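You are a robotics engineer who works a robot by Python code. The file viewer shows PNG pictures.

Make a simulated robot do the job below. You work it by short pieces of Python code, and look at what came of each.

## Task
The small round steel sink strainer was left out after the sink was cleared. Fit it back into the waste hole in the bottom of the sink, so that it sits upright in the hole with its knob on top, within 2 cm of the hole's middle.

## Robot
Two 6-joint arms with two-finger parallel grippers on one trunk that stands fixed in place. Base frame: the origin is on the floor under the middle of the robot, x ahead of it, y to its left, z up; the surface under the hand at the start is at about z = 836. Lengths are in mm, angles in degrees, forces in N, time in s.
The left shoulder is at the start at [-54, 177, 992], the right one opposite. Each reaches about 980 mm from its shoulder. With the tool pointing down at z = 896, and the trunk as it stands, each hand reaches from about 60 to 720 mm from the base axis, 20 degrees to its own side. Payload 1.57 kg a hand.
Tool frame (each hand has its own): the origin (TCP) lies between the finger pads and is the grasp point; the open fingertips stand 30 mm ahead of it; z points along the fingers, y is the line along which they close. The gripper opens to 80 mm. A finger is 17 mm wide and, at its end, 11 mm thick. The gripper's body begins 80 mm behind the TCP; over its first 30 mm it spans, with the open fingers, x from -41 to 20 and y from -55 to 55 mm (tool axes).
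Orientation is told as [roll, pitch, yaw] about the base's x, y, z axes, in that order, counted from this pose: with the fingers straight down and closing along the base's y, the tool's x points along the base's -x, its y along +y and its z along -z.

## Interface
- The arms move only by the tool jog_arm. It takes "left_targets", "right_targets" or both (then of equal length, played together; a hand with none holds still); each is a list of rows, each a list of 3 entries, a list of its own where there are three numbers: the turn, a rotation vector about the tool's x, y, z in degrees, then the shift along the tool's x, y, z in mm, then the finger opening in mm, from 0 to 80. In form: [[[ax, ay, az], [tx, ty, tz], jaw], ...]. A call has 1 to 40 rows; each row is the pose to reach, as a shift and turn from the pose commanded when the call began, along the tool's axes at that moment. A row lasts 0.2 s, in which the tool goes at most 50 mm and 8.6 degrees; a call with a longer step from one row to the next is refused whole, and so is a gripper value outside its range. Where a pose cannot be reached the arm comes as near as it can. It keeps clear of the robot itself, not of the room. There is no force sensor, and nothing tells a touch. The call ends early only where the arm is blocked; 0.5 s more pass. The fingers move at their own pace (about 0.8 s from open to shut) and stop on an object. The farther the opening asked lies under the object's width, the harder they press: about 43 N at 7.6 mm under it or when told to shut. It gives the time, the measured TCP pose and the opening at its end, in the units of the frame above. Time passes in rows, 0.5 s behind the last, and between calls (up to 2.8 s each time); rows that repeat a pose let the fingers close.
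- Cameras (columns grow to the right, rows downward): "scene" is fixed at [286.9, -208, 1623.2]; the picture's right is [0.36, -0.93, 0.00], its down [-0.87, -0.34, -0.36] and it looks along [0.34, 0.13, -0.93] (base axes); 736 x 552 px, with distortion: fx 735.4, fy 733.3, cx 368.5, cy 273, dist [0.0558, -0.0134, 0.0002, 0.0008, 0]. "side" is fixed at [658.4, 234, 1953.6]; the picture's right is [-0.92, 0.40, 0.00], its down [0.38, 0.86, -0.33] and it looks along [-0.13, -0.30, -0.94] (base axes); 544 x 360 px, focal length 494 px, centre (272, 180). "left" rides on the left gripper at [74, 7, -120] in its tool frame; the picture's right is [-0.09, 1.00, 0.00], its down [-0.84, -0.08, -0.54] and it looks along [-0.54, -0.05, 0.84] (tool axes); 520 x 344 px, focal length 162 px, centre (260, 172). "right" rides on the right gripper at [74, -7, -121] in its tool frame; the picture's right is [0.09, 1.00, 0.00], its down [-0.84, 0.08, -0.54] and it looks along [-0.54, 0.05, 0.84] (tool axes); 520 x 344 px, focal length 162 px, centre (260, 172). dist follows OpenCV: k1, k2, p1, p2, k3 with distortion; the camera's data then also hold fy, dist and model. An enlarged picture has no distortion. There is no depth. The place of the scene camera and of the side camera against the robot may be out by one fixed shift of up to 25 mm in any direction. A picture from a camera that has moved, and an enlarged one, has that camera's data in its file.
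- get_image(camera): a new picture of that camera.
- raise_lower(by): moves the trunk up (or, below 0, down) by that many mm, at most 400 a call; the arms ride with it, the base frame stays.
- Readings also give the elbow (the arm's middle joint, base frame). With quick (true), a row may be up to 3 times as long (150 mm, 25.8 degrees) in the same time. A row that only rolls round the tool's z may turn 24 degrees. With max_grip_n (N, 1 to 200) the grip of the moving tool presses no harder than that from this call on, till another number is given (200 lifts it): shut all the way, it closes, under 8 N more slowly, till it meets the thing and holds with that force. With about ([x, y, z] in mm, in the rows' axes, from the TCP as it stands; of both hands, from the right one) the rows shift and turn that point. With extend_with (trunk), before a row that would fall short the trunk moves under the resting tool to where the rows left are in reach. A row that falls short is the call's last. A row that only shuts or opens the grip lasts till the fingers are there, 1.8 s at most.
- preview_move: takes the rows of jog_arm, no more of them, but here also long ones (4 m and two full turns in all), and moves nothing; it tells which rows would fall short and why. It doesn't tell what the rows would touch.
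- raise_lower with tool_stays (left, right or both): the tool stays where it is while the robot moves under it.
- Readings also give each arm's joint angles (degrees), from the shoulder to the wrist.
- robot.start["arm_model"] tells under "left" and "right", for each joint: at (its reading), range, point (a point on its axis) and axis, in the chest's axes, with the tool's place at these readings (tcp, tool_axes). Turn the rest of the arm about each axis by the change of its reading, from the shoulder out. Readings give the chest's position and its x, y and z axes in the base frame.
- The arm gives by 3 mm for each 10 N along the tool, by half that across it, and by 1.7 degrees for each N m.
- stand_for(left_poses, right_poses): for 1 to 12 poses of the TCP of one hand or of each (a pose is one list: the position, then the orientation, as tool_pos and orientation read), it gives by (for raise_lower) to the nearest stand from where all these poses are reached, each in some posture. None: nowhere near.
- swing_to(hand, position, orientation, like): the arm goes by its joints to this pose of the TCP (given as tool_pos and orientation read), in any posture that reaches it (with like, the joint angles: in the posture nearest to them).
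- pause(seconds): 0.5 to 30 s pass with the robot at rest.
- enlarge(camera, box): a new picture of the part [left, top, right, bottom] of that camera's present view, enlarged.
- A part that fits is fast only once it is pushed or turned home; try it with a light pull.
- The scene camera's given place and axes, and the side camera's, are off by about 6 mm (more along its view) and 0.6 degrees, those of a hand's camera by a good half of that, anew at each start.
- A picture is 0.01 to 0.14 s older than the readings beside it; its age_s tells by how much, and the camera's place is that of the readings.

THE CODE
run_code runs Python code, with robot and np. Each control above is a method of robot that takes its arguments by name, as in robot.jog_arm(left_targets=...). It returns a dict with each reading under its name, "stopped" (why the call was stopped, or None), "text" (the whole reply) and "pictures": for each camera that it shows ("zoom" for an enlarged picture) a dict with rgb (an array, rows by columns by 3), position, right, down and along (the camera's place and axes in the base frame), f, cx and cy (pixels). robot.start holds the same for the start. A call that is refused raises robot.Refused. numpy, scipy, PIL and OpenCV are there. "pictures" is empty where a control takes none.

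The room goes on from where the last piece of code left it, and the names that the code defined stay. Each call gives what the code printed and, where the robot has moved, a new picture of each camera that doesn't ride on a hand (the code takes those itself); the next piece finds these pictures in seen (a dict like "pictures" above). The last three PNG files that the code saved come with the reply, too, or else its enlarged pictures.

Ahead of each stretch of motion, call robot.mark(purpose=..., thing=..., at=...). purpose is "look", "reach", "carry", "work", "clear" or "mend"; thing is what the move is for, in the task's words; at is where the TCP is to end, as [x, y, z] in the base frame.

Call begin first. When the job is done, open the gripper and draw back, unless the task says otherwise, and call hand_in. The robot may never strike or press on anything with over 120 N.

Request:
begin()

```text
The code runs in /workdir/runs/start0.
time_s: 0.0
left_tool_pos: [478.8, 71.9, 1077.9]
left_orientation: [0.1, 0.0, -0.1]
left_opening: 79.9
left_joint angles: [-12.3, 13.8, 0.0, 81.8, -1.7, 82.0, 12.4]
left_elbow: [73.7, 159.7, 1310.1]
right_tool_pos: [413.6, -300.9, 1042.8]
right_orientation: [-0.1, 0.0, 0.0]
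right_opening: 80.0
right_joint angles: [16.3, 4.4, 0.0, 91.5, 2.3, 82.2, -16.4]
right_elbow: [20.9, -188.0, 1328.9]
trunk travel left (down, up): [-275.0, 53.0]
chest position: [-84.6, -0.2, 996.2]
chest axes: [[0.9899, -0.0002, -0.1418], [0.0002, 1.0, 0.0], [0.1418, 0.0, 0.9899]]
at 0 s; pictures: scene, side
```

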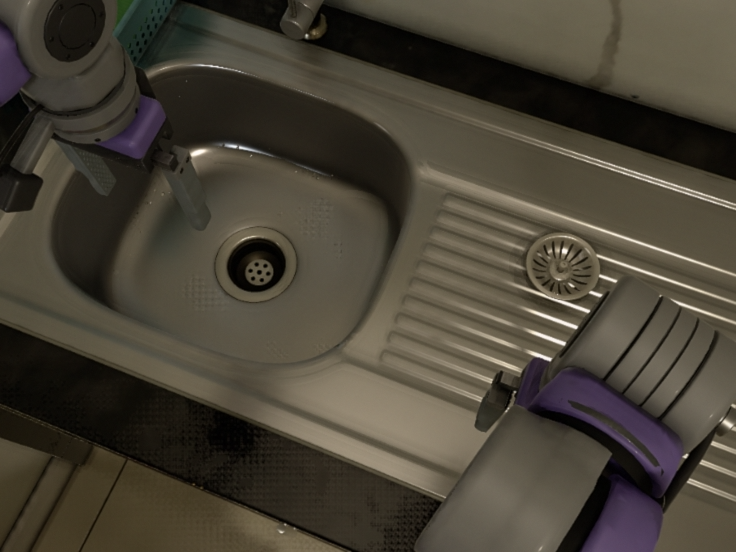

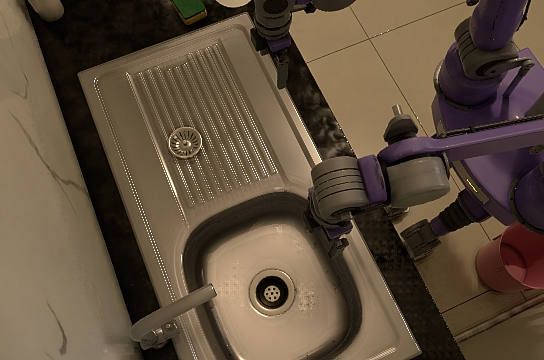

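```python
import numpy as np, cv2
from PIL import Image
print(robot.start.keys())
for k,v in robot.start.items():
    if k not in('pictures',): print(k, v)
for c,p in robot.start['pictures'].items():
    print(c,{k:(v if k!='rgb' else v.shape) for k,v in p.items()})
z1=robot.enlarge(camera='scene',box=[502,220,622,310])
z2=robot.enlarge(camera='scene',box=[196,220,316,310])
z3=robot.enlarge(camera='side',box=[145,113,225,173])
for z in (z1,z2,z3):
    print(z['text']); print({k:(v if k!='rgb' else v.shape) for k,v in z['pictures']['zoom'].items()})
```

```text
dict_keys(['stopped', 'text', 'time_s', 'left_tool_pos', 'left_orientation', 'left_opening', 'left_joint angles', 'left_elbow', 'right_tool_pos', 'right_orientation', 'right_opening', 'right_joint angles', 'right_elbow', 'trunk travel left (down, up)', 'chest position', 'chest axes', 'pictures', 'arm_model'])
stopped None
text time_s: 0.0
left_tool_pos: [478.8, 71.9, 1077.9]
left_orientation: [0.1, 0.0, -0.1]
left_opening: 79.9
left_joint angles: [-12.3, 13.8, 0.0, 81.8, -1.7, 82.0, 12.4]
left_elbow: [73.7, 159.7, 1310.1]
right_tool_pos: [413.6, -300.9, 1042.8]
right_orientation: [-0.1, 0.0, 0.0]
right_opening: 80.0
right_joint angles: [16.3, 4.4, 0.0, 91.5, 2.3, 82.2, -16.4]
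right_elbow: [20.9, -188.0, 1328.9]
trunk travel left (down, up): [-275.0, 53.0]
chest position: [-84.6, -0.2, 996.2]
chest axes: [[0.9899, -0.0002, -0.1418], [0.0002, 1.0, 0.0], [0.1418, 0.0, 0.9899]]
time_s 0.0
left_tool_pos [478.8, 71.9, 1077.9]
left_orientation [0.1, 0.0, -0.1]
left_opening 79.9
left_joint angles [-12.3, 13.8, 0.0, 81.8, -1.7, 82.0, 12.4]
left_elbow [73.7, 159.7, 1310.1]
right_tool_pos [413.6, -300.9, 1042.8]
right_orientation [-0.1, 0.0, 0.0]
right_opening 80.0
right_joint angles [16.3, 4.4, 0.0, 91.5, 2.3, 82.2, -16.4]
right_elbow [20.9, -188.0, 1328.9]
trunk travel left (down, up) [-275.0, 53.0]
chest position [-84.6, -0.2, 996.2]
chest axes [[0.9899, -0.0002, -0.1418], [0.0002, 1.0, 0.0], [0.1418, 0.0, 0.9899]]
arm_model {'left': {'at': [-12.29, 13.84, 0.0, 81.83, -1.75, 82.03, 12.4], 'range': [[-129.0, 129.0], [-52.0, 84.0], [0.0, 0.0], [28.0, 167.0], [-164.0, 164.0], [-115.0, 115.0], [-172.0, 172.0]], 'point': [[30.0, 176.6, -161.9], [30.0, 176.6, 0.0], [54.1, 171.3, 100.0], [110.2, 159.1, 333.2], [416.6, 92.3, 378.3], [514.3, 71.1, 378.3], [523.5, 71.1, 313.9]], 'axis': [[0.0, 0.0, 1.0], [0.0, 0.0, 0.0], [0.0, 0.0, 0.0], [0.0, 0.0, 0.0], [-0.9771, 0.2129, 0.0], [0.2128, 0.9766, 0.0305], [-0.1419, 0.0, 0.9899]], 'slides': [False, False, False, False, False, False, False], 'tcp': [545.5, 71.1, 160.5], 'tool_axes': [[-0.9899, 0.0002, -0.1419], [0.0002, 1.0, 0.0], [0.1419, 0.0, -0.9899]]}, 'right': {'at': [16.29, 4.36, 0.0, 91.47, 2.3, 82.18, -16.43], 'range': [[-129.0, 129.0], [-52.0, 84.0], [0.0, 0.0], [28.0, 167.0], [-164.0, 164.0], [-115.0, 115.0], [-172.0, 172.0]], 'point': [[30.0, -176.6, -161.9], [30.0, -176.6, 0.0], [37.5, -178.8, 102.7], [55.0, -183.9, 342.2], [359.0, -272.7, 334.1], [455.0, -300.7, 334.1], [464.2, -300.8, 269.8]], 'axis':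 [[0.0, 0.0, -1.0], [0.0, 0.0, 0.0], [0.0, 0.0, 0.0], [0.0, 0.0, 0.0], [0.9599, -0.2805, 0.0], [0.2803, 0.9591, 0.0401], [0.1417, 0.0, -0.9899]], 'slides': [False, False, False, False, False, False, False], 'tcp': [486.2, -300.8, 116.3], 'tool_axes': [[-0.9899, 0.0002, -0.1417], [0.0002, 1.0, 0.0], [0.1417, 0.0, -0.9899]]}}
scene {'position': array([ 286.9, -208. , 1623.2]), 'right': array([ 0.365, -0.931,  0.   ]), 'down': array([-0.8675, -0.3401, -0.363 ]), 'along': array([ 0.338 ,  0.1325, -0.9318]), 'f': 735.4, 'cx': 368.5, 'cy': 273.0, 'fy': 733.3, 'dist': array([ 0.0558, -0.0134,  0.0002,  0.0008,  0.    ]), 'model': 'radial', 'age_s': 0.047, 'rgb': (552, 736, 3)}
right {'position': array([ 340.1, -308.1, 1163.1]), 'right': array([-9.170e-02,  9.958e-01, -6.000e-04]), 'down': array([0.8361, 0.0774, 0.5431]), 'along': array([ 0.5408,  0.0493, -0.8396]), 'f': 161.5, 'cx': 260.0, 'cy': 172.0, 'age_s': 0.05, 'rgb': (344, 520, 3)}
left {'position': array([ 404.6,   78.4, 1199.1]), 'right': array([ 9.460e-02,  9.955e-01, -1.000e-04]), 'down': array([ 0.8366, -0.0794,  0.542 ]), 'along': array([ 0.5395, -0.0513, -0.8403]), 'f': 161.5, 'cx': 260.0, 'cy': 172.0, 'age_s': 0.045, 'rgb': (344, 520, 3)}
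side {'position': array([ 658.4,  234. , 1953.6]), 'right': array([-0.9161,  0.401 ,  0.    ]), 'down': array([ 0.3783,  0.864 , -0.3322]), 'along': array([-0.1332, -0.3043, -0.9432]), 'f': 494.5, 'cx': 272.0, 'cy': 180.0, 'age_s': 0.032, 'rgb': (360, 544, 3)}
6.12 times; it has an f, cx and cy of its own
{'position': array([ 286.9, -208. , 1623.2]), 'right': array([ 0.365, -0.931,  0.   ]), 'down': array([-0.8675, -0.3401, -0.363 ]), 'along': array([ 0.338 ,  0.1325, -0.9318]), 'f': 4498.2, 'cx': -809.1, 'cy': 324.1, 'age_s': 0.047, 'rgb': (550, 736, 3)}
6.10 times; it has an f, cx and cy of its own
{'position': array([ 286.9, -208. , 1623.2]), 'right': array([ 0.365, -0.931,  0.   ]), 'down': array([-0.8675, -0.3401, -0.363 ]), 'along': array([ 0.338 ,  0.1325, -0.9318]), 'f': 4486.0, 'cx': 1053.1, 'cy': 324.2, 'age_s': 0.047, 'rgb': (550, 736, 3)}
6.00 times; it has an f, cx and cy of its own
{'position': array([ 658.4,  234. , 1953.6]), 'right': array([-0.9161,  0.401 ,  0.    ]), 'down': array([ 0.3783,  0.864 , -0.3322]), 'along': array([-0.1332, -0.3043, -0.9432]), 'f': 2967.3, 'cx': 794.0, 'cy': 402.0, 'age_s': 0.032, 'rgb': (360, 544, 3)}
at 0 s; pictures: 002_zoom.png, 003_zoom.png, 004_zoom.png
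```

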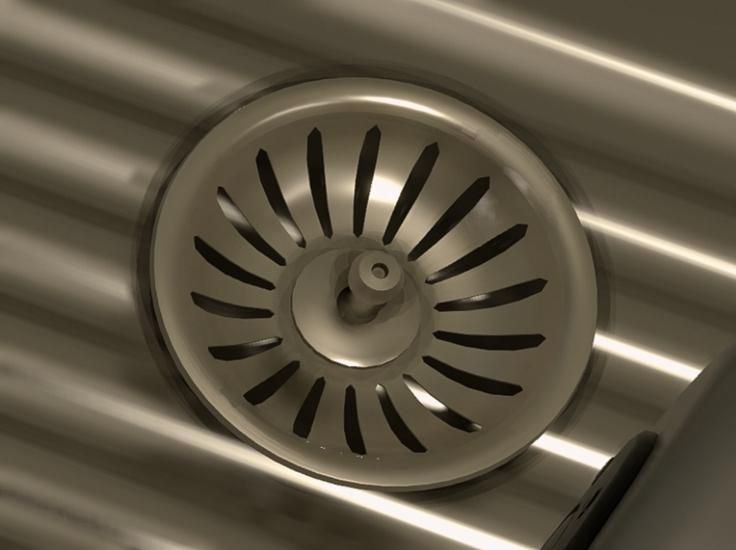

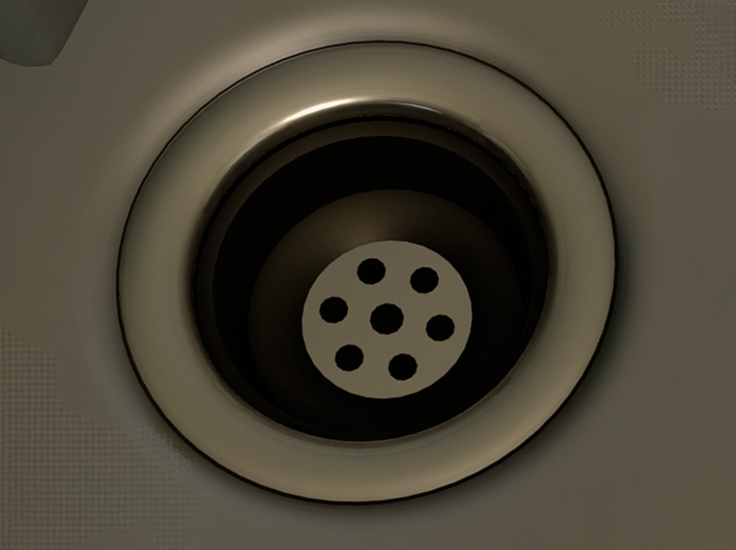

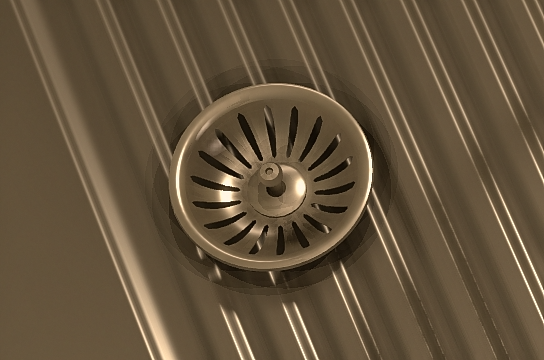

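```python
z4=robot.enlarge(camera='side',box=[232,263,312,323])
print({k:(v if k!='rgb' else v.shape) for k,v in z4['pictures']['zoom'].items()})
Image.fromarray(z4['pictures']['zoom']['rgb']).save('z4.png')
for c in ('left','right'):
    im=robot.start['pictures'][c]['rgb']
    Image.fromarray(im).resize((1040,688),Image.LANCZOS).save(c+'.png')
```

```text
{'position': array([ 658.4,  234. , 1953.6]), 'right': array([-0.9161,  0.401 ,  0.    ]), 'down': array([ 0.3783,  0.864 , -0.3322]), 'along': array([-0.1332, -0.3043, -0.9432]), 'f': 2967.3, 'cx': 272.0, 'cy': -498.0, 'age_s': 0.032, 'rgb': (360, 544, 3)}
at 0 s; pictures: z4.png, left.png, right.png
```

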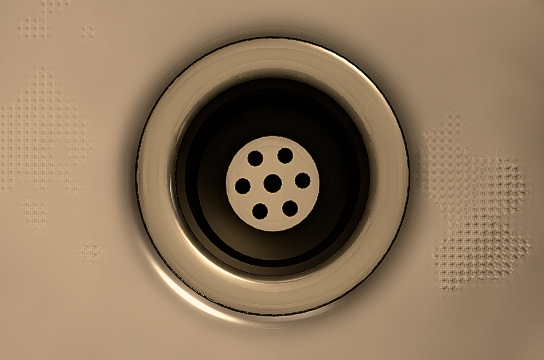

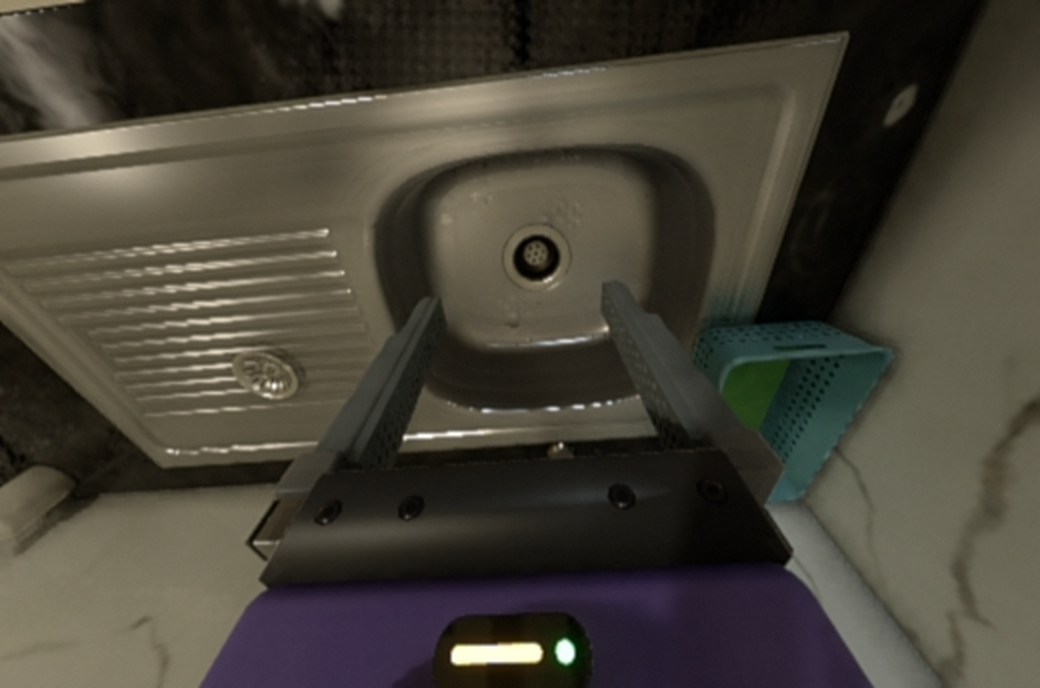

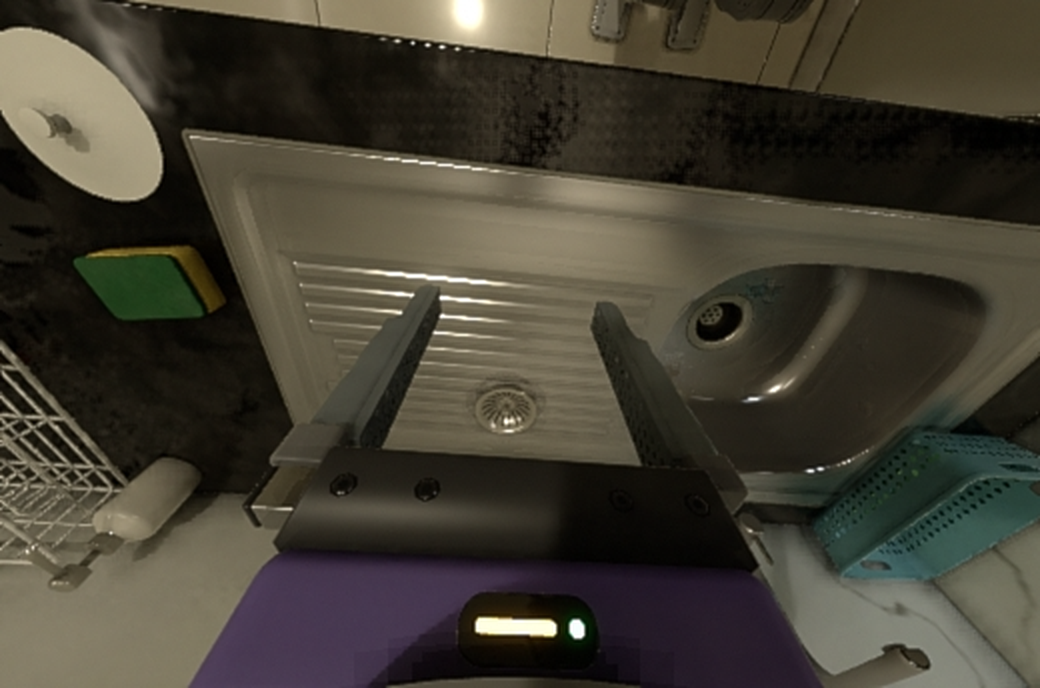

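```python
def zz(cam,box,name=None):
    z=robot.enlarge(camera=cam,box=box)['pictures']['zoom']
    print(cam,box,{k:(np.round(v,4).tolist() if k!='rgb' else v.shape) for k,v in z.items()})
    if name: Image.fromarray(z['rgb']).save(name)
    return z
Z={'sc_s':z1['pictures']['zoom'],'sc_h':z2['pictures']['zoom'],'si_s':z3['pictures']['zoom'],'si_h':z4['pictures']['zoom']}
Z['r_s']=zz('right',[210,175,297,232],'r_s.png')
Z['l_s']=zz('left',[90,158,177,215],'l_s.png')
Z['l_h']=zz('left',[225,100,312,157],'l_h.png')
Z['r_h']=zz('right',[316,130,403,187])
```

```text
right [210, 175, 297, 232] {'position': [340.1, -308.1, 1163.1], 'right': [-0.0917, 0.9958, -0.0006], 'down': [0.8361, 0.0774, 0.5431], 'along': [0.5408, 0.0493, -0.8396], 'f': 965.3, 'cx': 298.9, 'cy': -16.3, 'age_s': 0.05, 'rgb': (344, 520, 3)}
left [90, 158, 177, 215] {'position': [404.6, 78.4, 1199.1], 'right': [0.0946, 0.9955, -0.0001], 'down': [0.8366, -0.0794, 0.542], 'along': [0.5395, -0.0513, -0.8403], 'f': 965.3, 'cx': 1016.1, 'cy': 85.3, 'age_s': 0.045, 'rgb': (344, 520, 3)}
left [225, 100, 312, 157] {'position': [404.6, 78.4, 1199.1], 'right': [0.0946, 0.9955, -0.0001], 'down': [0.8366, -0.0794, 0.542], 'along': [0.5395, -0.0513, -0.8403], 'f': 965.3, 'cx': 209.2, 'cy': 432.0, 'age_s': 0.045, 'rgb': (344, 520, 3)}
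right [316, 130, 403, 187] {'position': [340.1, -308.1, 1163.1], 'right': [-0.0917, 0.9958, -0.0006], 'down': [0.8361, 0.0774, 0.5431], 'along': [0.5408, 0.0493, -0.8396], 'f': 965.3, 'cx': -334.7, 'cy': 252.7, 'age_s': 0.05, 'rgb': (344, 520, 3)}
at 0 s; pictures: r_s.png, l_s.png, l_h.png
```

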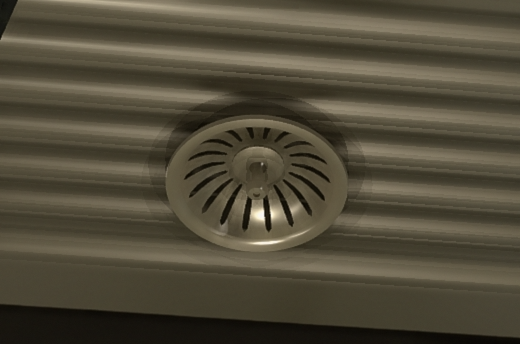

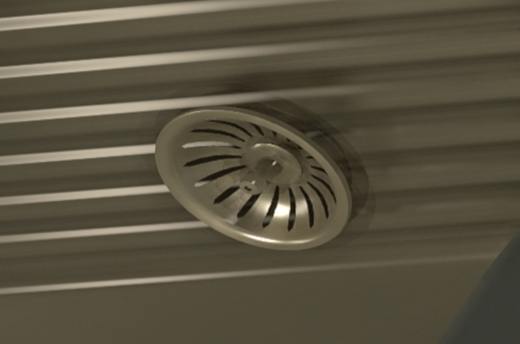

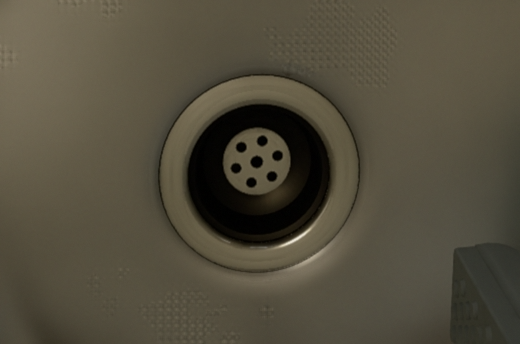

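```python
def crop(z,box,s,name):
    im=Image.fromarray(z['rgb']).crop(box); im=im.resize((im.width*s,im.height*s),Image.BICUBIC)
    a=np.asarray(im).astype(float); a=(255*np.clip(a/np.percentile(a,99.5),0,1)**0.8).astype(np.uint8)
    Image.fromarray(a).save(name)
crop(Z['r_s'],(155,105,360,260),5,'a.png')
crop(Z['l_s'],(150,100,360,255),5,'b.png')
crop(Z['r_h'],(130,70,390,280),4,'c.png')
```

```text
at 0 s; pictures: a.png, b.png, c.png
```

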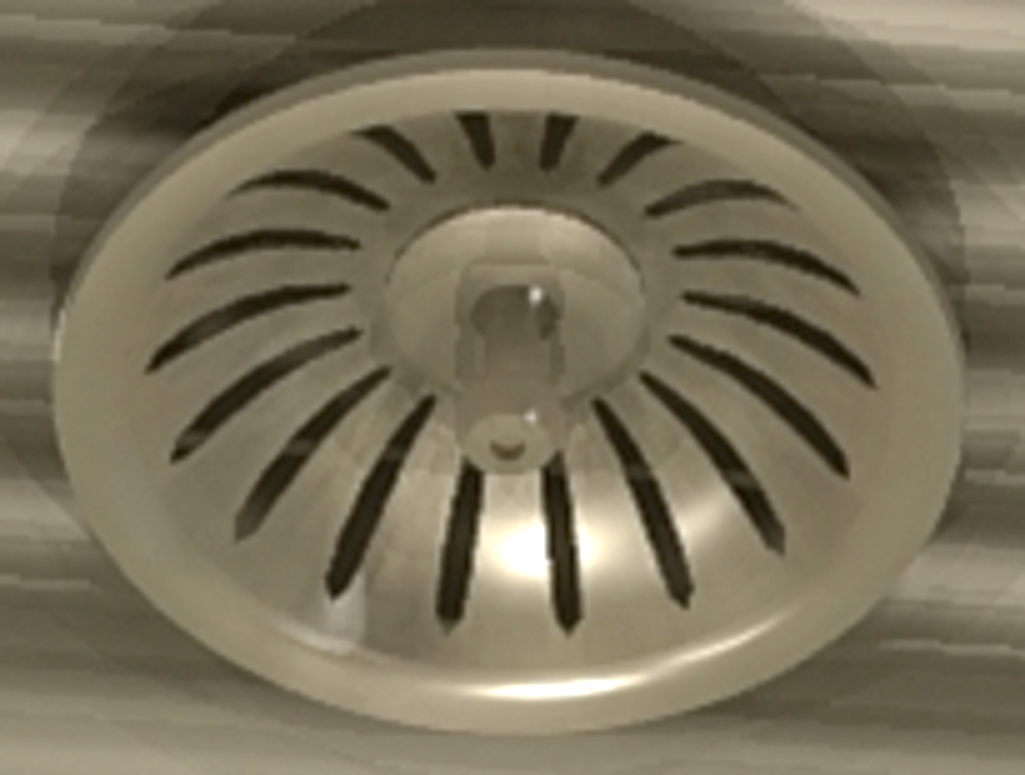

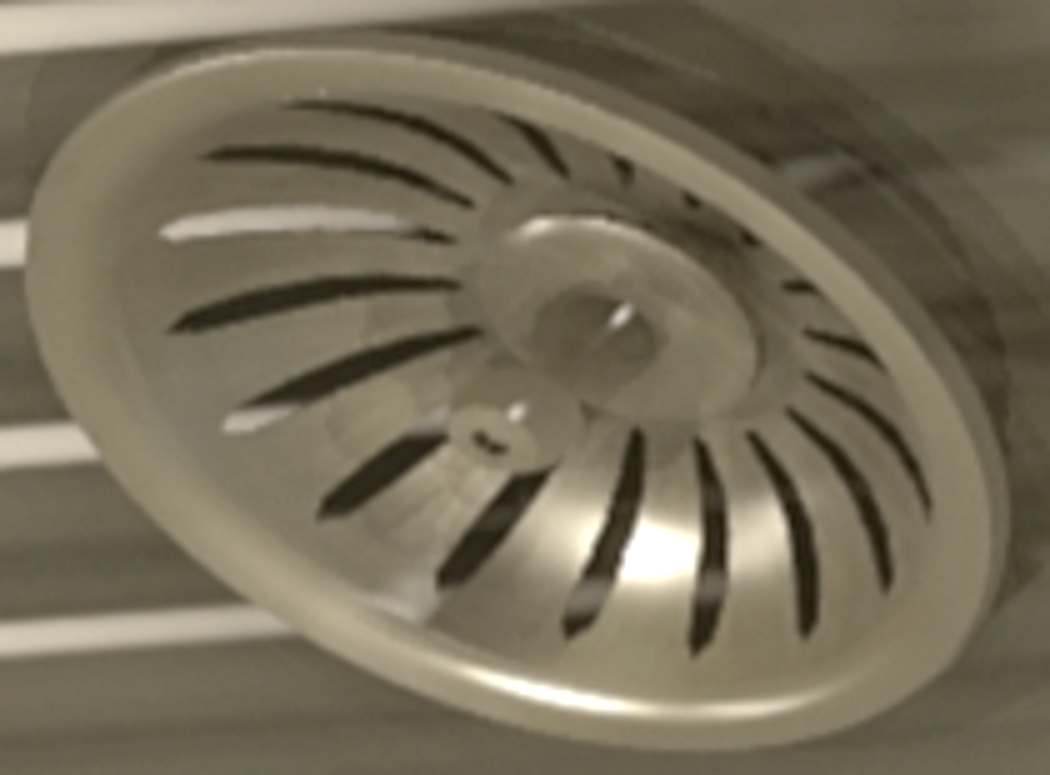

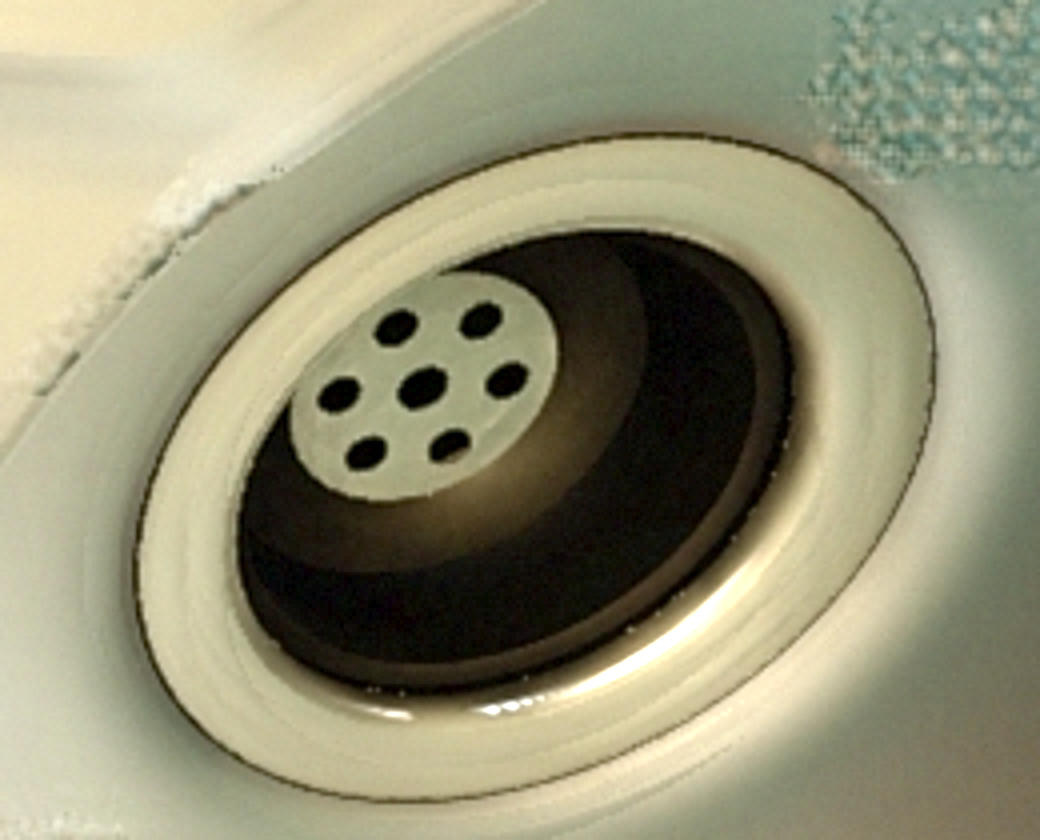

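```python
from scipy.optimize import least_squares
def ray(z,u,v):
    d=z['along']+z['right']*(u-z['cx'])/z['f']+z['down']*(v-z['cy'])/z.get('fy',z['f'])
    return np.array(z['position'],float),d/np.linalg.norm(d)
def tri(rs):
    A=np.zeros((3,3));b=np.zeros(3)
    for p,d in rs:
        M=np.eye(3)-np.outer(d,d);A+=M;b+=M@p
    x=np.linalg.solve(A,b)
    return x,[np.round((np.eye(3)-np.outer(d,d))@(x-p),1) for p,d in rs]
def proj(z,P):
    P=np.atleast_2d(P)-z['position']
    w=P@z['along']
    return np.c_[z['cx']+z['f']*(P@z['right'])/w, z['cy']+z['f']*(P@z['down'])/w]
def onz(z,u,v,h):
    p,d=ray(z,u,v);return p+d*(h-p[2])/d[2]
def uc(pt,box,s): return ((pt[0]+.5)/s-.5+box[0],(pt[1]+.5)/s-.5+box[1])
knob={'sc_s':(379.5,270.5),'si_s':(269,171),'r_s':uc((508,446),(155,105),5),'l_s':uc((489,440),(150,100),5)}
hole={'sc_h':(387,319),'si_h':(273,183),'l_h':(256.5,161.5),'r_h':uc((423,388),(130,70),4)}
for nm,D in (('knob',knob),('hole',hole)):
    ks=list(D)
    print(nm,'all',tri([ray(Z[k],*D[k]) for k in ks]))
    print(nm,'fixed',tri([ray(Z[k],*D[k]) for k in ks[:2]]))
    print(nm,'hands',tri([ray(Z[k],*D[k]) for k in ks[2:]]))
```

```text
knob all (array([ 655.36341611, -299.50017305,  850.239729  ]), [array([-1.8, -0.4, -0.8]), array([-2.4, -1. ,  0.5]), array([ 0., -1.,  0.]), array([4.1, 2.4, 0.3])])
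knob fixed (array([ 657.90192254, -299.10084081,  849.07936183]), [array([-0.2,  0.2, -0.1]), array([ 0.2, -0.2,  0.1])])
knob hands (array([ 649.68431155, -298.43153461,  854.13943304]), [array([-0.9,  0.2, -0.9]), array([ 0.9, -0.2,  0.9])])
hole all (array([597.28616872,  91.07915436, 599.68669818]), [array([-2.5,  1.2, -0.4]), array([ 0.9, -2.3,  0.2]), array([5.1, 0.7, 1.6]), array([-3.5,  0.3, -1.4])])
hole fixed (array([598.18981911,  91.70187262, 599.17419333]), [array([-1.8,  1.6, -0.1]), array([ 1.8, -1.6,  0.1])])
hole hands (array([595.17082629,  89.37008261, 603.05598351]), [array([ 4.1, -0.9,  1.3]), array([-4.1,  0.9, -1.3])])
at 0 s; pictures: none, as the robot has not moved
```

```python
rim={'sc_s':[(154,255),(166,195),(200,143),(260,98),(350,78),(440,90),(520,138),(575,210),(597,300),(585,370),(548,425),(480,470),(400,486),(320,474),(240,430),(180,355)],
'si_s':[(170,182),(180,141),(215,103),(275,84),(330,97),(362,130),(372,170),(360,214),(325,250),(270,266),(215,254),(182,222)],
'r_s':[uc(p,(155,105),5) for p in [(56,385),(100,255),(220,150),(370,88),(520,70),(680,95),(830,175),(930,290),(962,410),(925,545),(800,660),(660,718),(520,734),(370,715),(230,655),(105,540)]],
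'l_s':[uc(p,(150,100),5) for p in [(27,280),(60,155),(160,78),(300,50),(460,70),(620,130),(780,225),(910,345),(985,470),(985,595),(920,690),(820,738),(690,750),(500,715),(300,620),(130,475),(50,365)]]}
ring={'sc_h':[(118,285),(135,200),(190,118),(270,64),(380,41),(480,62),(560,117),(605,190),(617,260),(600,345),(545,425),(460,483),(355,503),(260,483),(180,428),(132,355)],
'si_h':[(136,176),(152,111),(205,56),(273,37),(340,55),(392,108),(410,176),(392,243),(340,297),(273,315),(205,297),(154,243)],
'l_h':[(159,175),(172,124),(210,86),(258,74),(308,87),(346,125),(359,173),(345,223),(308,259),(258,272),(209,259),(173,224)],
'r_h':[uc(p,(130,70),4) for p in [(135,580),(165,470),(250,330),(380,220),(520,155),(660,132),(790,155),(890,225),(935,360),(905,500),(820,630),(690,735),(550,787),(420,802),(280,777),(175,700)]]}
def fitc(D,x0,keys=None,tilt=True,cams=Z):
    keys=keys or list(D)
    def res(x):
        c=x[:3];R=x[3];n=np.array([x[4],x[5],1.]) if tilt else np.array([0,0,1.]);n/=np.linalg.norm(n)
        out=[]
        for k in keys:
            for u,v in D[k]:
                p,d=ray(cams[k],u,v);P=p+d*((c-p)@n)/(d@n);out.append(np.linalg.norm(P-c)-R)
        return np.array(out)
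    r=least_squares(res,x0);return np.round(r.x,3),np.round(np.std(r.fun),2)
for ks in (None,['sc_s','si_s'],['r_s','l_s']):
    print('rim',ks,fitc(rim,[654,-299,840,40,0,0],ks))
for ks in (None,['sc_h','si_h'],['r_h','l_h']):
    print('ring',ks,fitc(ring,[597,91,640,55,0,0],ks))
# per view, relative to that view's own knob ray
for k in rim:
    for h in (840,845):
        def res(x): 
            return [np.linalg.norm(onz(Z[k],u,v,h)[:2]-x[:2])-x[2] for u,v in rim[k]]
        r=least_squares(res,[654,-299,40]);print(k,h,np.round(r.x,1),np.std(r.fun).round(2))
    print('  knob at 851',onz(Z[k],*knob[k],851).round(1))
for k in ring:
    for h in (645,):
        def res(x): 
            return [np.linalg.norm(onz(Z[k],u,v,h)[:2]-x[:2])-x[2] for u,v in ring[k]]
        r=least_squares(res,[597,91,50]);print(k,h,np.round(r.x,1),np.std(r.fun).round(2))
```

```text
rim None (array([ 6.55156e+02, -2.99380e+02,  8.46876e+02,  4.11060e+01,
        3.00000e-03, -7.00000e-03]), np.float64(2.04))
rim ['sc_s', 'si_s'] (array([ 6.57616e+02, -2.99109e+02,  8.46092e+02,  4.09130e+01,
       -1.30000e-02, -1.00000e-02]), np.float64(0.45))
rim ['r_s', 'l_s'] (array([ 6.50522e+02, -2.97982e+02,  8.50122e+02,  4.05960e+01,
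       -4.00000e-03, -8.00000e-03]), np.float64(1.26))
ring None (array([ 5.97089e+02,  9.07810e+01,  6.35504e+02,  5.92450e+01,
       -2.80000e-02, -1.00000e-03]), np.float64(2.83))
ring ['sc_h', 'si_h'] (array([5.98592e+02, 9.13120e+01, 6.32989e+02, 5.94500e+01, 1.10000e-02,
       1.00000e-03]), np.float64(1.82))
ring ['r_h', 'l_h'] (array([ 5.94533e+02,  8.90270e+01,  6.39069e+02,  5.87920e+01,
       -3.80000e-02, -2.00000e-03]), np.float64(3.23))
sc_s 840 [ 660.9 -300.2   41.4] 0.18
sc_s 845 [ 658.5 -299.6   41.1] 0.17
  knob at 851 [ 657.2 -299.1  851. ]
si_s 840 [ 657.3 -301.5   41. ] 0.24
si_s 845 [ 657.3 -299.1   40.8] 0.24
  knob at 851 [ 657.7 -297.9  851. ]
r_s 840 [ 662.2 -298.1   41.9] 0.27
r_s 845 [ 657.3 -298.3   41.3] 0.27
  knob at 851 [ 654.6 -298.5  851. ]
l_s 840 [ 656.  -308.4   41.7] 0.58
l_s 845 [ 652.5 -303.    41.1] 0.57
  knob at 851 [ 650.4 -300.7  851. ]
sc_h 645 [596.4  86.3  58.5] 0.3
si_h 645 [596.9  94.5  59.1] 0.15
l_h 645 [587.7  90.   58.5] 0.61
r_h 645 [595.7  83.7  58.6] 0.76
at 0 s; pictures: none, as the robot has not moved
```

```python
Z['si_t']=zz('side',[110,250,276,360],'a.png')
Z['r_t']=zz('right',[350,232,520,344],'b.png')
Z['sc_t']=zz('scene',[90,0,450,270],'c.png')
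print(robot.stand_for(right_poses=[[655,-299,872,0,0,0]]))
print(robot.stand_for(right_poses=[[597,91,660,0,0,0]]))
print(robot.stand_for(right_poses=[[655,-299,872,0,0,0],[597,91,660,0,0,0],[597,91,920,0,0,0]]))
print(robot.stand_for(left_poses=[[655,-299,872,0,0,0],[597,91,660,0,0,0],[597,91,920,0,0,0]]))
```

```text
side [110, 250, 276, 360] {'position': [658.4, 234.0, 1953.6], 'right': [-0.9161, 0.401, 0.0], 'down': [0.3783, 0.864, -0.3322], 'along': [-0.1332, -0.3043, -0.9432], 'f': 1618.5, 'cx': 530.5, 'cy': -229.1, 'age_s': 0.032, 'rgb': (360, 544, 3)}
right [350, 232, 520, 344] {'position': [340.1, -308.1, 1163.1], 'right': [-0.0917, 0.9958, -0.0006], 'down': [0.8361, 0.0774, 0.5431], 'along': [0.5408, 0.0493, -0.8396], 'f': 494.0, 'cx': -275.3, 'cy': -182.1, 'age_s': 0.05, 'rgb': (344, 520, 3)}
scene [90, 0, 450, 270] {'position': [286.9, -208.0, 1623.2], 'right': [0.365, -0.931, 0.0], 'down': [-0.8675, -0.3401, -0.363], 'along': [0.338, 0.1325, -0.9318], 'f': 1506.6, 'cx': 567.9, 'cy': 556.5, 'age_s': 0.047, 'rgb': (550, 736, 3)}
{'stopped': None, 'text': 'by: None', 'by': None, 'pictures': {}}
{'stopped': None, 'text': 'by: 0.0', 'by': 0.0, 'pictures': {}}
{'stopped': None, 'text': 'by: None', 'by': None, 'pictures': {}}
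{'stopped': None, 'text': 'by: None', 'by': None, 'pictures': {}}
at 0 s; pictures: scene, side, a.png, b.png, c.png
```

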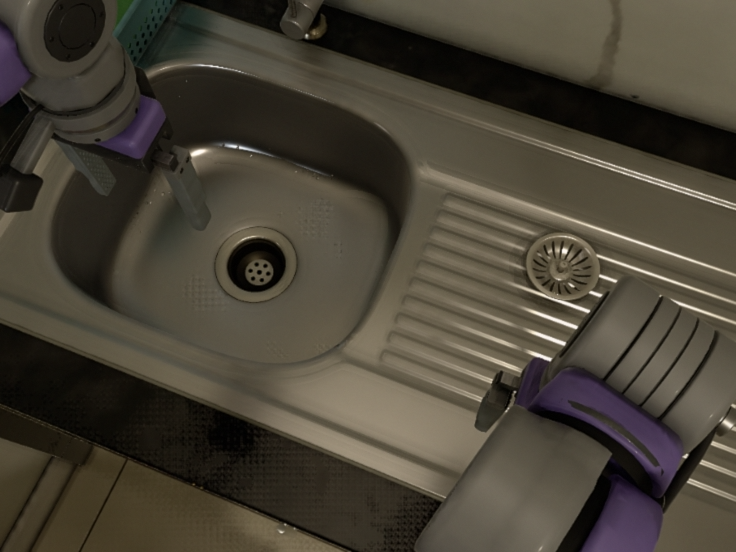

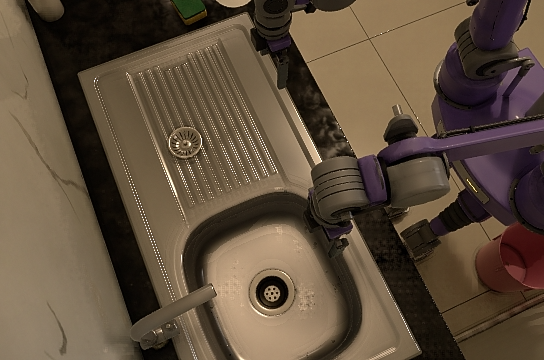

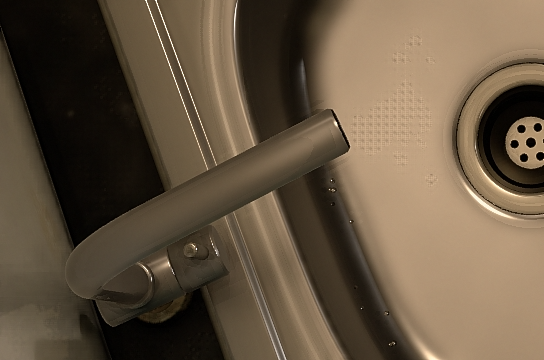

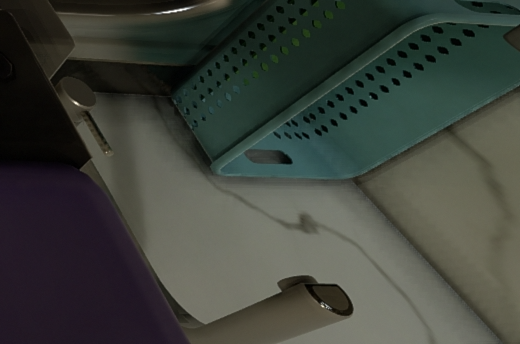

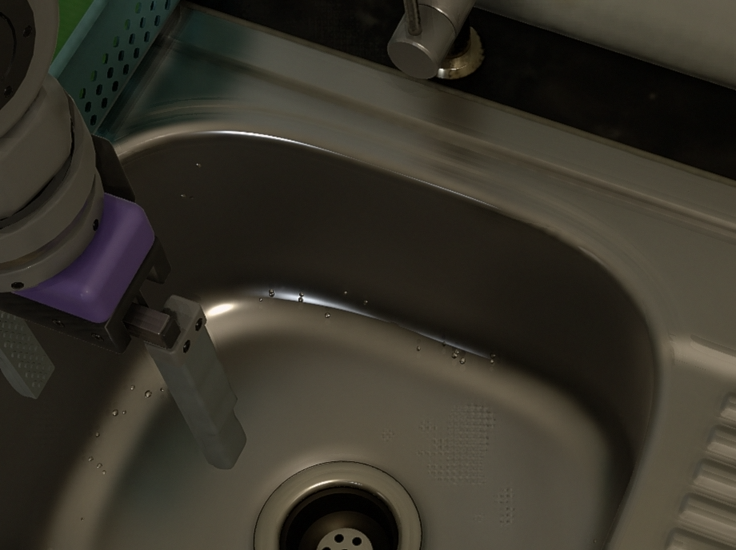

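```python
from scipy.spatial.transform import Rotation as Rot
print('spout',tri([ray(Z['si_t'],340,131),ray(Z['r_t'],331,299)]))
R0=np.diag([-1.,1,-1])
def Rof(o): return Rot.from_euler('xyz',o,degrees=True).as_matrix()@R0
def row(p0,o0,p,o,jaw):
    Ra=Rof(o0);Rb=Rof(o)
    return [Rot.from_matrix(Ra.T@Rb).as_rotvec(degrees=True).tolist(),(Ra.T@(np.array(p,float)-p0)).tolist(),jaw]
pr=np.array(robot.start['right_tool_pos']);orr=robot.start['right_orientation']
for o in ([0,0,0],[0,-5,0],[0,-10,0],[0,-15,0],[0,-20,0]):
    r=robot.preview_move(right_targets=[row(pr,orr,[655,-299,866],o,30)])
    print(o,r['text'])
    print(robot.stand_for(right_poses=[[655,-299,866]+o])['text'])
```

```text
spout (array([ 710.3303486 ,   94.86573931, 1069.93287805]), [array([ 0.8, -0.7,  0.2]), array([-0.8,  0.7, -0.2])])
[0, 0, 0] every row is in reach
by: None
[0, -5, 0] every row is in reach
by: 0.0
[0, -10, 0] every row is in reach
by: 0.0
[0, -15, 0] every row is in reach
by: 0.0
[0, -20, 0] every row is in reach
by: 0.0
at 0 s; pictures: scene, side
```

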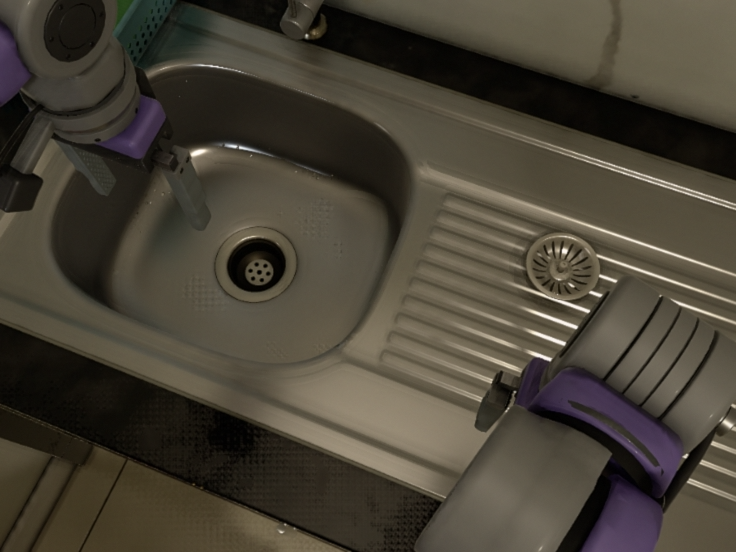

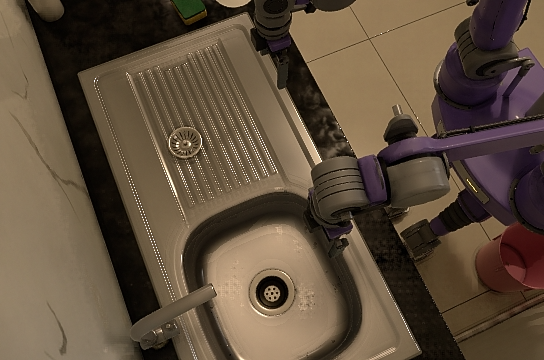

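```python
def prof(k,pts,c):
    def res(x): return [np.linalg.norm(onz(Z[k],u,v,x[0])[:2]-c[:2])-x[1] for u,v in pts]
    r=least_squares(res,[840,20]);return np.round(r.x,1),np.std(r.fun).round(2)
k='r_s';c=onz(Z[k],*knob[k],851);U=lambda L:[uc(p,(155,105),5) for p in L]
print('rim',prof(k,rim[k],c))
print('slot outer',prof(k,U([(168,277),(148,373),(172,462),(237,541),(332,599),(448,633),(570,635),(688,607),(783,553),(848,477),(876,386),(858,294)]),c))
print('slot inner',prof(k,U([(492,168),(548,170),(601,184),(646,214),(675,252),(684,295),(671,338),(641,371),(595,397),(434,396),(389,369),(360,331),(350,288),(360,245),(389,209),(434,183)]),c))
print('dome',prof(k,U([(385,295),(420,230),(515,203),(610,232),(646,300),(610,380),(420,372)]),c))
def onaxis(k,u,v,c):
    p,d=ray(Z[k],u,v);t=((c[:2]-p[:2])@d[:2])/(d[:2]@d[:2]);return (p+t*d).round(1)
print('stem base',onaxis(k,*uc((515,315),(155,105),5),c),'head bottom',onaxis(k,*uc((510,405),(155,105),5),c))
k='sc_s';c=onz(Z[k],*knob[k],851)
print('rim',prof(k,rim[k],c))
print('slot outer',prof(k,[(376,125),(436,143),(489,177),(527,225),(547,282),(546,340),(523,391),(482,429),(424,452),(363,455),(302,439),(246,403),(208,351),(191,294),(195,237),(219,187),(260,149),(315,127)],c))
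print('slot inner',prof(k,[(358,237),(386,245),(409,260),(426,282),(435,308),(434,333),(423,357),(404,375),(378,385),(350,386),(323,378),(299,361),(282,339),(274,314),(275,287),(286,264),(305,247),(330,238)],c))
print('dome',prof(k,[(292,305),(305,268),(340,248),(420,315),(405,350),(360,367),(315,350)],c))
print('stem base',onaxis(k,357,305,c),'head bottom',onaxis(k,374,279,c))
print('head dia',55/4498*((c-Z[k]['position'])@Z[k]['along']))
S=robot.start['pictures']
for nm,uv in dict(front=(280,192),frontr=(330,262),front2=(360,320),right=(230,207),back=(182,262),back2=(197,330)).items(): print(nm,onz(S['side'],*uv,836).round())
for nm,uv in dict(wall1=(415,160),wall2=(490,10),basket=(445,175),basketb=(350,165),leftrim=(357,125),frontrim=(280,72),rightrim=(187,120)).items(): print(nm,onz(S['left'],*uv,836).round())
```

```text
rim (array([847.7,  40.9]), np.float64(0.29))
slot outer (array([843. ,  33.1]), np.float64(0.08))
slot inner (array([831.2,  15.5]), np.float64(0.13))
dome (array([833. ,  12.5]), np.float64(0.27))
stem base [ 654.6 -298.5  834.3] head bottom [ 654.6 -298.6  845.9]
rim (array([847.7,  41. ]), np.float64(0.21))
slot outer (array([842.4,  33.5]), np.float64(0.17))
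slot inner (array([830.9,  15.3]), np.float64(0.15))
dome (array([832.6,  12.1]), np.float64(0.11))
stem base [ 657.2 -299.2  833.6] head bottom [ 657.2 -299.1  846.8]
head dia 10.181107348587403
front [495. -91. 836.]
frontr [459. 106. 836.]
front2 [455. 247. 836.]
right [ 618. -105.  836.]
back [766. -28. 836.]
back2 [787. 124. 836.]
wall1 [639. 454. 836.]
wall2 [361. 458. 836.]
basket [695. 554. 836.]
basketb [638. 291. 836.]
leftrim [533. 286. 836.]
frontrim [415. 116. 836.]
rightrim [486. -92. 836.]
at 0 s; pictures: none, as the robot has not moved
```

```python
O=[0,-6,0]
pl=np.array(robot.start['left_tool_pos']);ol=robot.start['left_orientation']
W=[[646.5,-299,920],[652,-299,868],[645,-290,925],[610,-80,925],[595,60,850],[594,91,740],[594,91,645],[594,91,760],[540,40,960]]
r=robot.preview_move(right_targets=[row(pr,orr,w,O,30) for w in W],left_targets=[row(pl,ol,[410,280,1080],[0,0,0],80) for w in W])
print(r['text'])
```

```text
every row is in reach
at 0 s; pictures: scene, side
```

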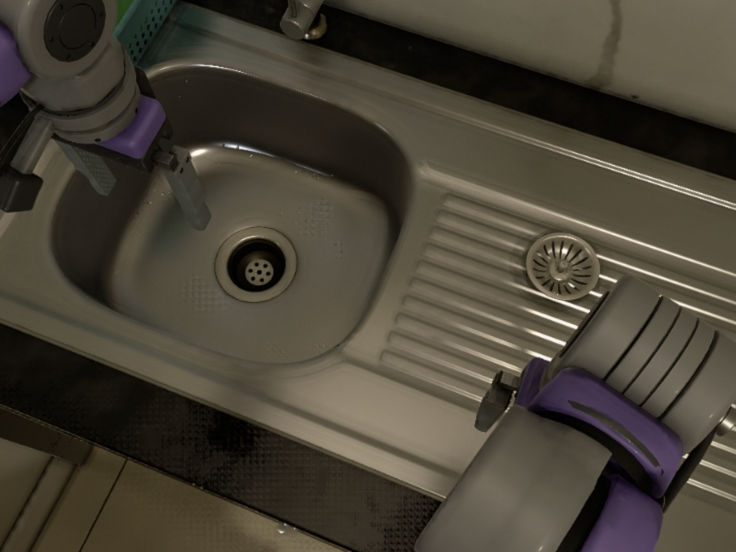

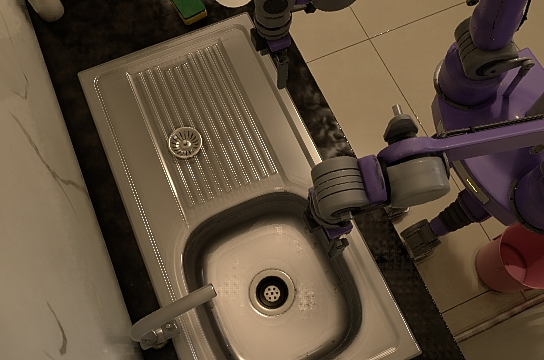

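```python
from scipy.interpolate import CubicSpline
from scipy.spatial.transform import Slerp
cmd={'right':(pr.copy(),list(orr),80.),'left':(pl.copy(),list(ol),80.)}
def plan(hand,pts,o=None,jaw=None,n=10):
    p0,o0,j0=cmd[hand];o=o0 if o is None else o;jaw=j0 if jaw is None else jaw
    P=np.vstack([p0]+[np.array(p,float) for p in pts])
    s=np.r_[0,np.cumsum(np.linalg.norm(np.diff(P,axis=0),axis=1))];s/=s[-1]
    cs=CubicSpline(s,P,bc_type='natural')
    rows=[];path=[]
    for i in range(1,n+1):
        t=i/n;e=0.5*t+0.5*(3*t*t-2*t**3) if i<n else 1.
        e=0.25*t+0.75*(3*t*t-2*t**3)
        oo=np.array(o0)+(np.array(o)-np.array(o0))*e
        rows.append(row(p0,o0,cs(e),oo,float(j0+(jaw-j0)*min(1,e*1.3))));path.append(cs(e))
    return rows,(P[-1],list(o),jaw),np.array(path)
def show(r):
    print(r['stopped']);print(r['text'])
Z['r_f80']=robot.enlarge(camera='right',box=[190,120,330,212])['pictures']['zoom']
rr,cr,pa=plan('right',[[575,-299,985],[647.5,-299,910]],O,28,10)
rl,cl,pb=plan('left',[[410,275,1080]],[0,0,0],80,10)
print(pa.round(),np.linalg.norm(np.diff(pa,axis=0),axis=1).round())
robot.mark(purpose='reach',thing='sink strainer',at=[647.5,-299,910])
r=robot.jog_arm(right_targets=rr,left_targets=rl);cmd['right']=cr;cmd['left']=cl;show(r)
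g=robot.get_image(camera='right')['pictures']['right']
Image.fromarray(g['rgb']).resize((1040,688),Image.LANCZOS).save('a.png')
Z['r2']=zz('right',[210,110,310,176],'b.png')
```

```text
[[ 427. -301. 1040.]
 [ 449. -300. 1035.]
 [ 479. -300. 1027.]
 [ 513. -300. 1017.]
 [ 547. -299. 1002.]
 [ 578. -299.  983.]
 [ 604. -299.  960.]
 [ 624. -299.  938.]
 [ 639. -299.  920.]
 [ 648. -299.  910.]] [23. 31. 35. 37. 37. 34. 30. 23. 13.]
None
time_s: 2.5
left_tool_pos: [410.4, 274.1, 1078.8]
left_orientation: [0.0, 0.0, -0.1]
left_opening: 79.9
left_joint angles: [13.2, 1.9, 0.0, 85.2, 2.0, 82.1, -13.4]
left_elbow: [7.2, 178.7, 1329.1]
right_tool_pos: [648.2, -297.9, 909.9]
right_orientation: [0.2, -5.9, 0.0]
right_opening: 28.0
right_joint angles: [10.7, 46.2, 0.0, 91.1, 2.9, 76.2, -11.0]
right_elbow: [221.7, -223.3, 1193.2]
left joints allow a turn about the tool's z of: [150.0, -180.0]
right joints allow a turn about the tool's z of: [180.0, -160.0]
trunk travel left (down, up): [-275.0, 53.0]
chest position: [-84.6, -0.2, 996.2]
chest axes: [[0.9899, 0.0, -0.1419], [0.0, 1.0, 0.0], [0.1419, 0.0, 0.9899]]
right [210, 110, 310, 176] {'position': [562.8, -306.1, 1022.1], 'right': [-0.0923, 0.9957, -0.0064], 'down': [0.7761, 0.0759, 0.6261], 'along': [0.6238, 0.0529, -0.7798], 'f': 839.8, 'cx': 260.0, 'cy': 322.8, 'age_s': 0.042, 'rgb': (344, 520, 3)}
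at 2 s; pictures: scene, side, a.png, b.png
```

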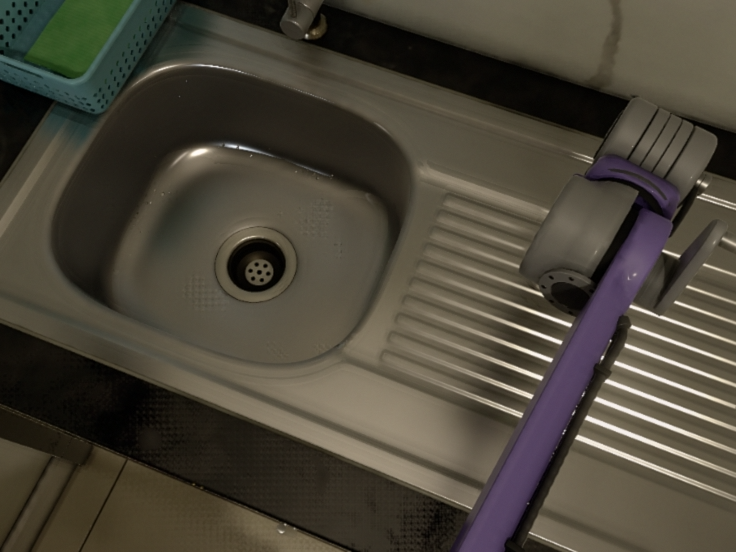

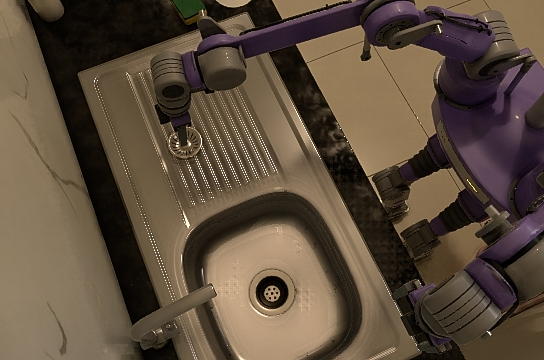

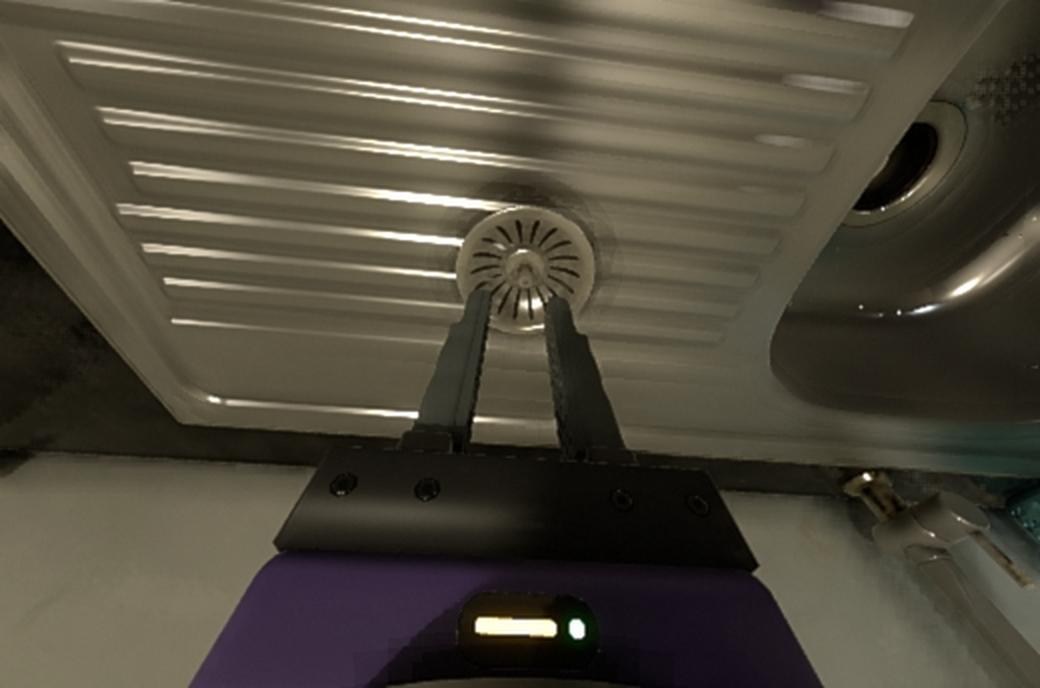

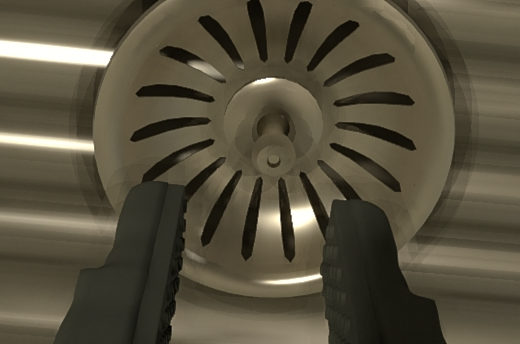

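```python
last=r
Z['r2']=zz('right',[205,98,315,171])
Z['si2']=zz('side',[145,105,235,165])
def fingers(tcp,o,jaw):
    R=Rof(o);out=[]
    for sy in(-1,1):
        for x in (8.5,-8.5):
            for y in (jaw/2,jaw/2+11):
                out.append(tcp+R@np.array([x,sy*y,30]))
    return np.array(out)
def over(z,P,s,name,box=None):
    im=Image.fromarray(z['rgb']);box=box or (0,0,im.width,im.height)
    im=im.crop(box);im=im.resize((im.width*s,im.height*s),Image.BICUBIC)
    a=np.asarray(im).astype(float); a=(255*np.clip(a/np.percentile(a,99),0,1)**0.7).astype(np.uint8).copy()
    if P is not None:
      for u,v in proj(z,P): cv2.circle(a,(int(round((u-box[0]+.5)*s-.5)),int(round((v-box[1]+.5)*s-.5))),2,(255,0,0),-1)
    Image.fromarray(a).save(name)
F=fingers(np.array(r['right_tool_pos']),r['right_orientation'],28)
over(Z['r2'],np.vstack([F,[654,-299,851]]),2,'a.png')
over(Z['si2'],np.vstack([F,[654,-299,851]]),2,'b.png')
over(Z['r_f80'],fingers(pr,orr,80),2,'c.png')
```

```text
right [205, 98, 315, 171] {'position': [562.8, -306.1, 1022.1], 'right': [-0.0923, 0.9957, -0.0064], 'down': [0.7761, 0.0759, 0.6261], 'along': [0.6238, 0.0529, -0.7798], 'f': 761.1, 'cx': 260.0, 'cy': 348.7, 'age_s': 0.042, 'rgb': (344, 520, 3)}
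side [145, 105, 235, 165] {'position': [658.4, 234.0, 1953.6], 'right': [-0.9161, 0.401, 0.0], 'down': [0.3783, 0.864, -0.3322], 'along': [-0.1332, -0.3043, -0.9432], 'f': 2967.3, 'cx': 764.0, 'cy': 450.0, 'age_s': 0.023, 'rgb': (360, 544, 3)}
at 2 s; pictures: a.png, b.png, c.png
```

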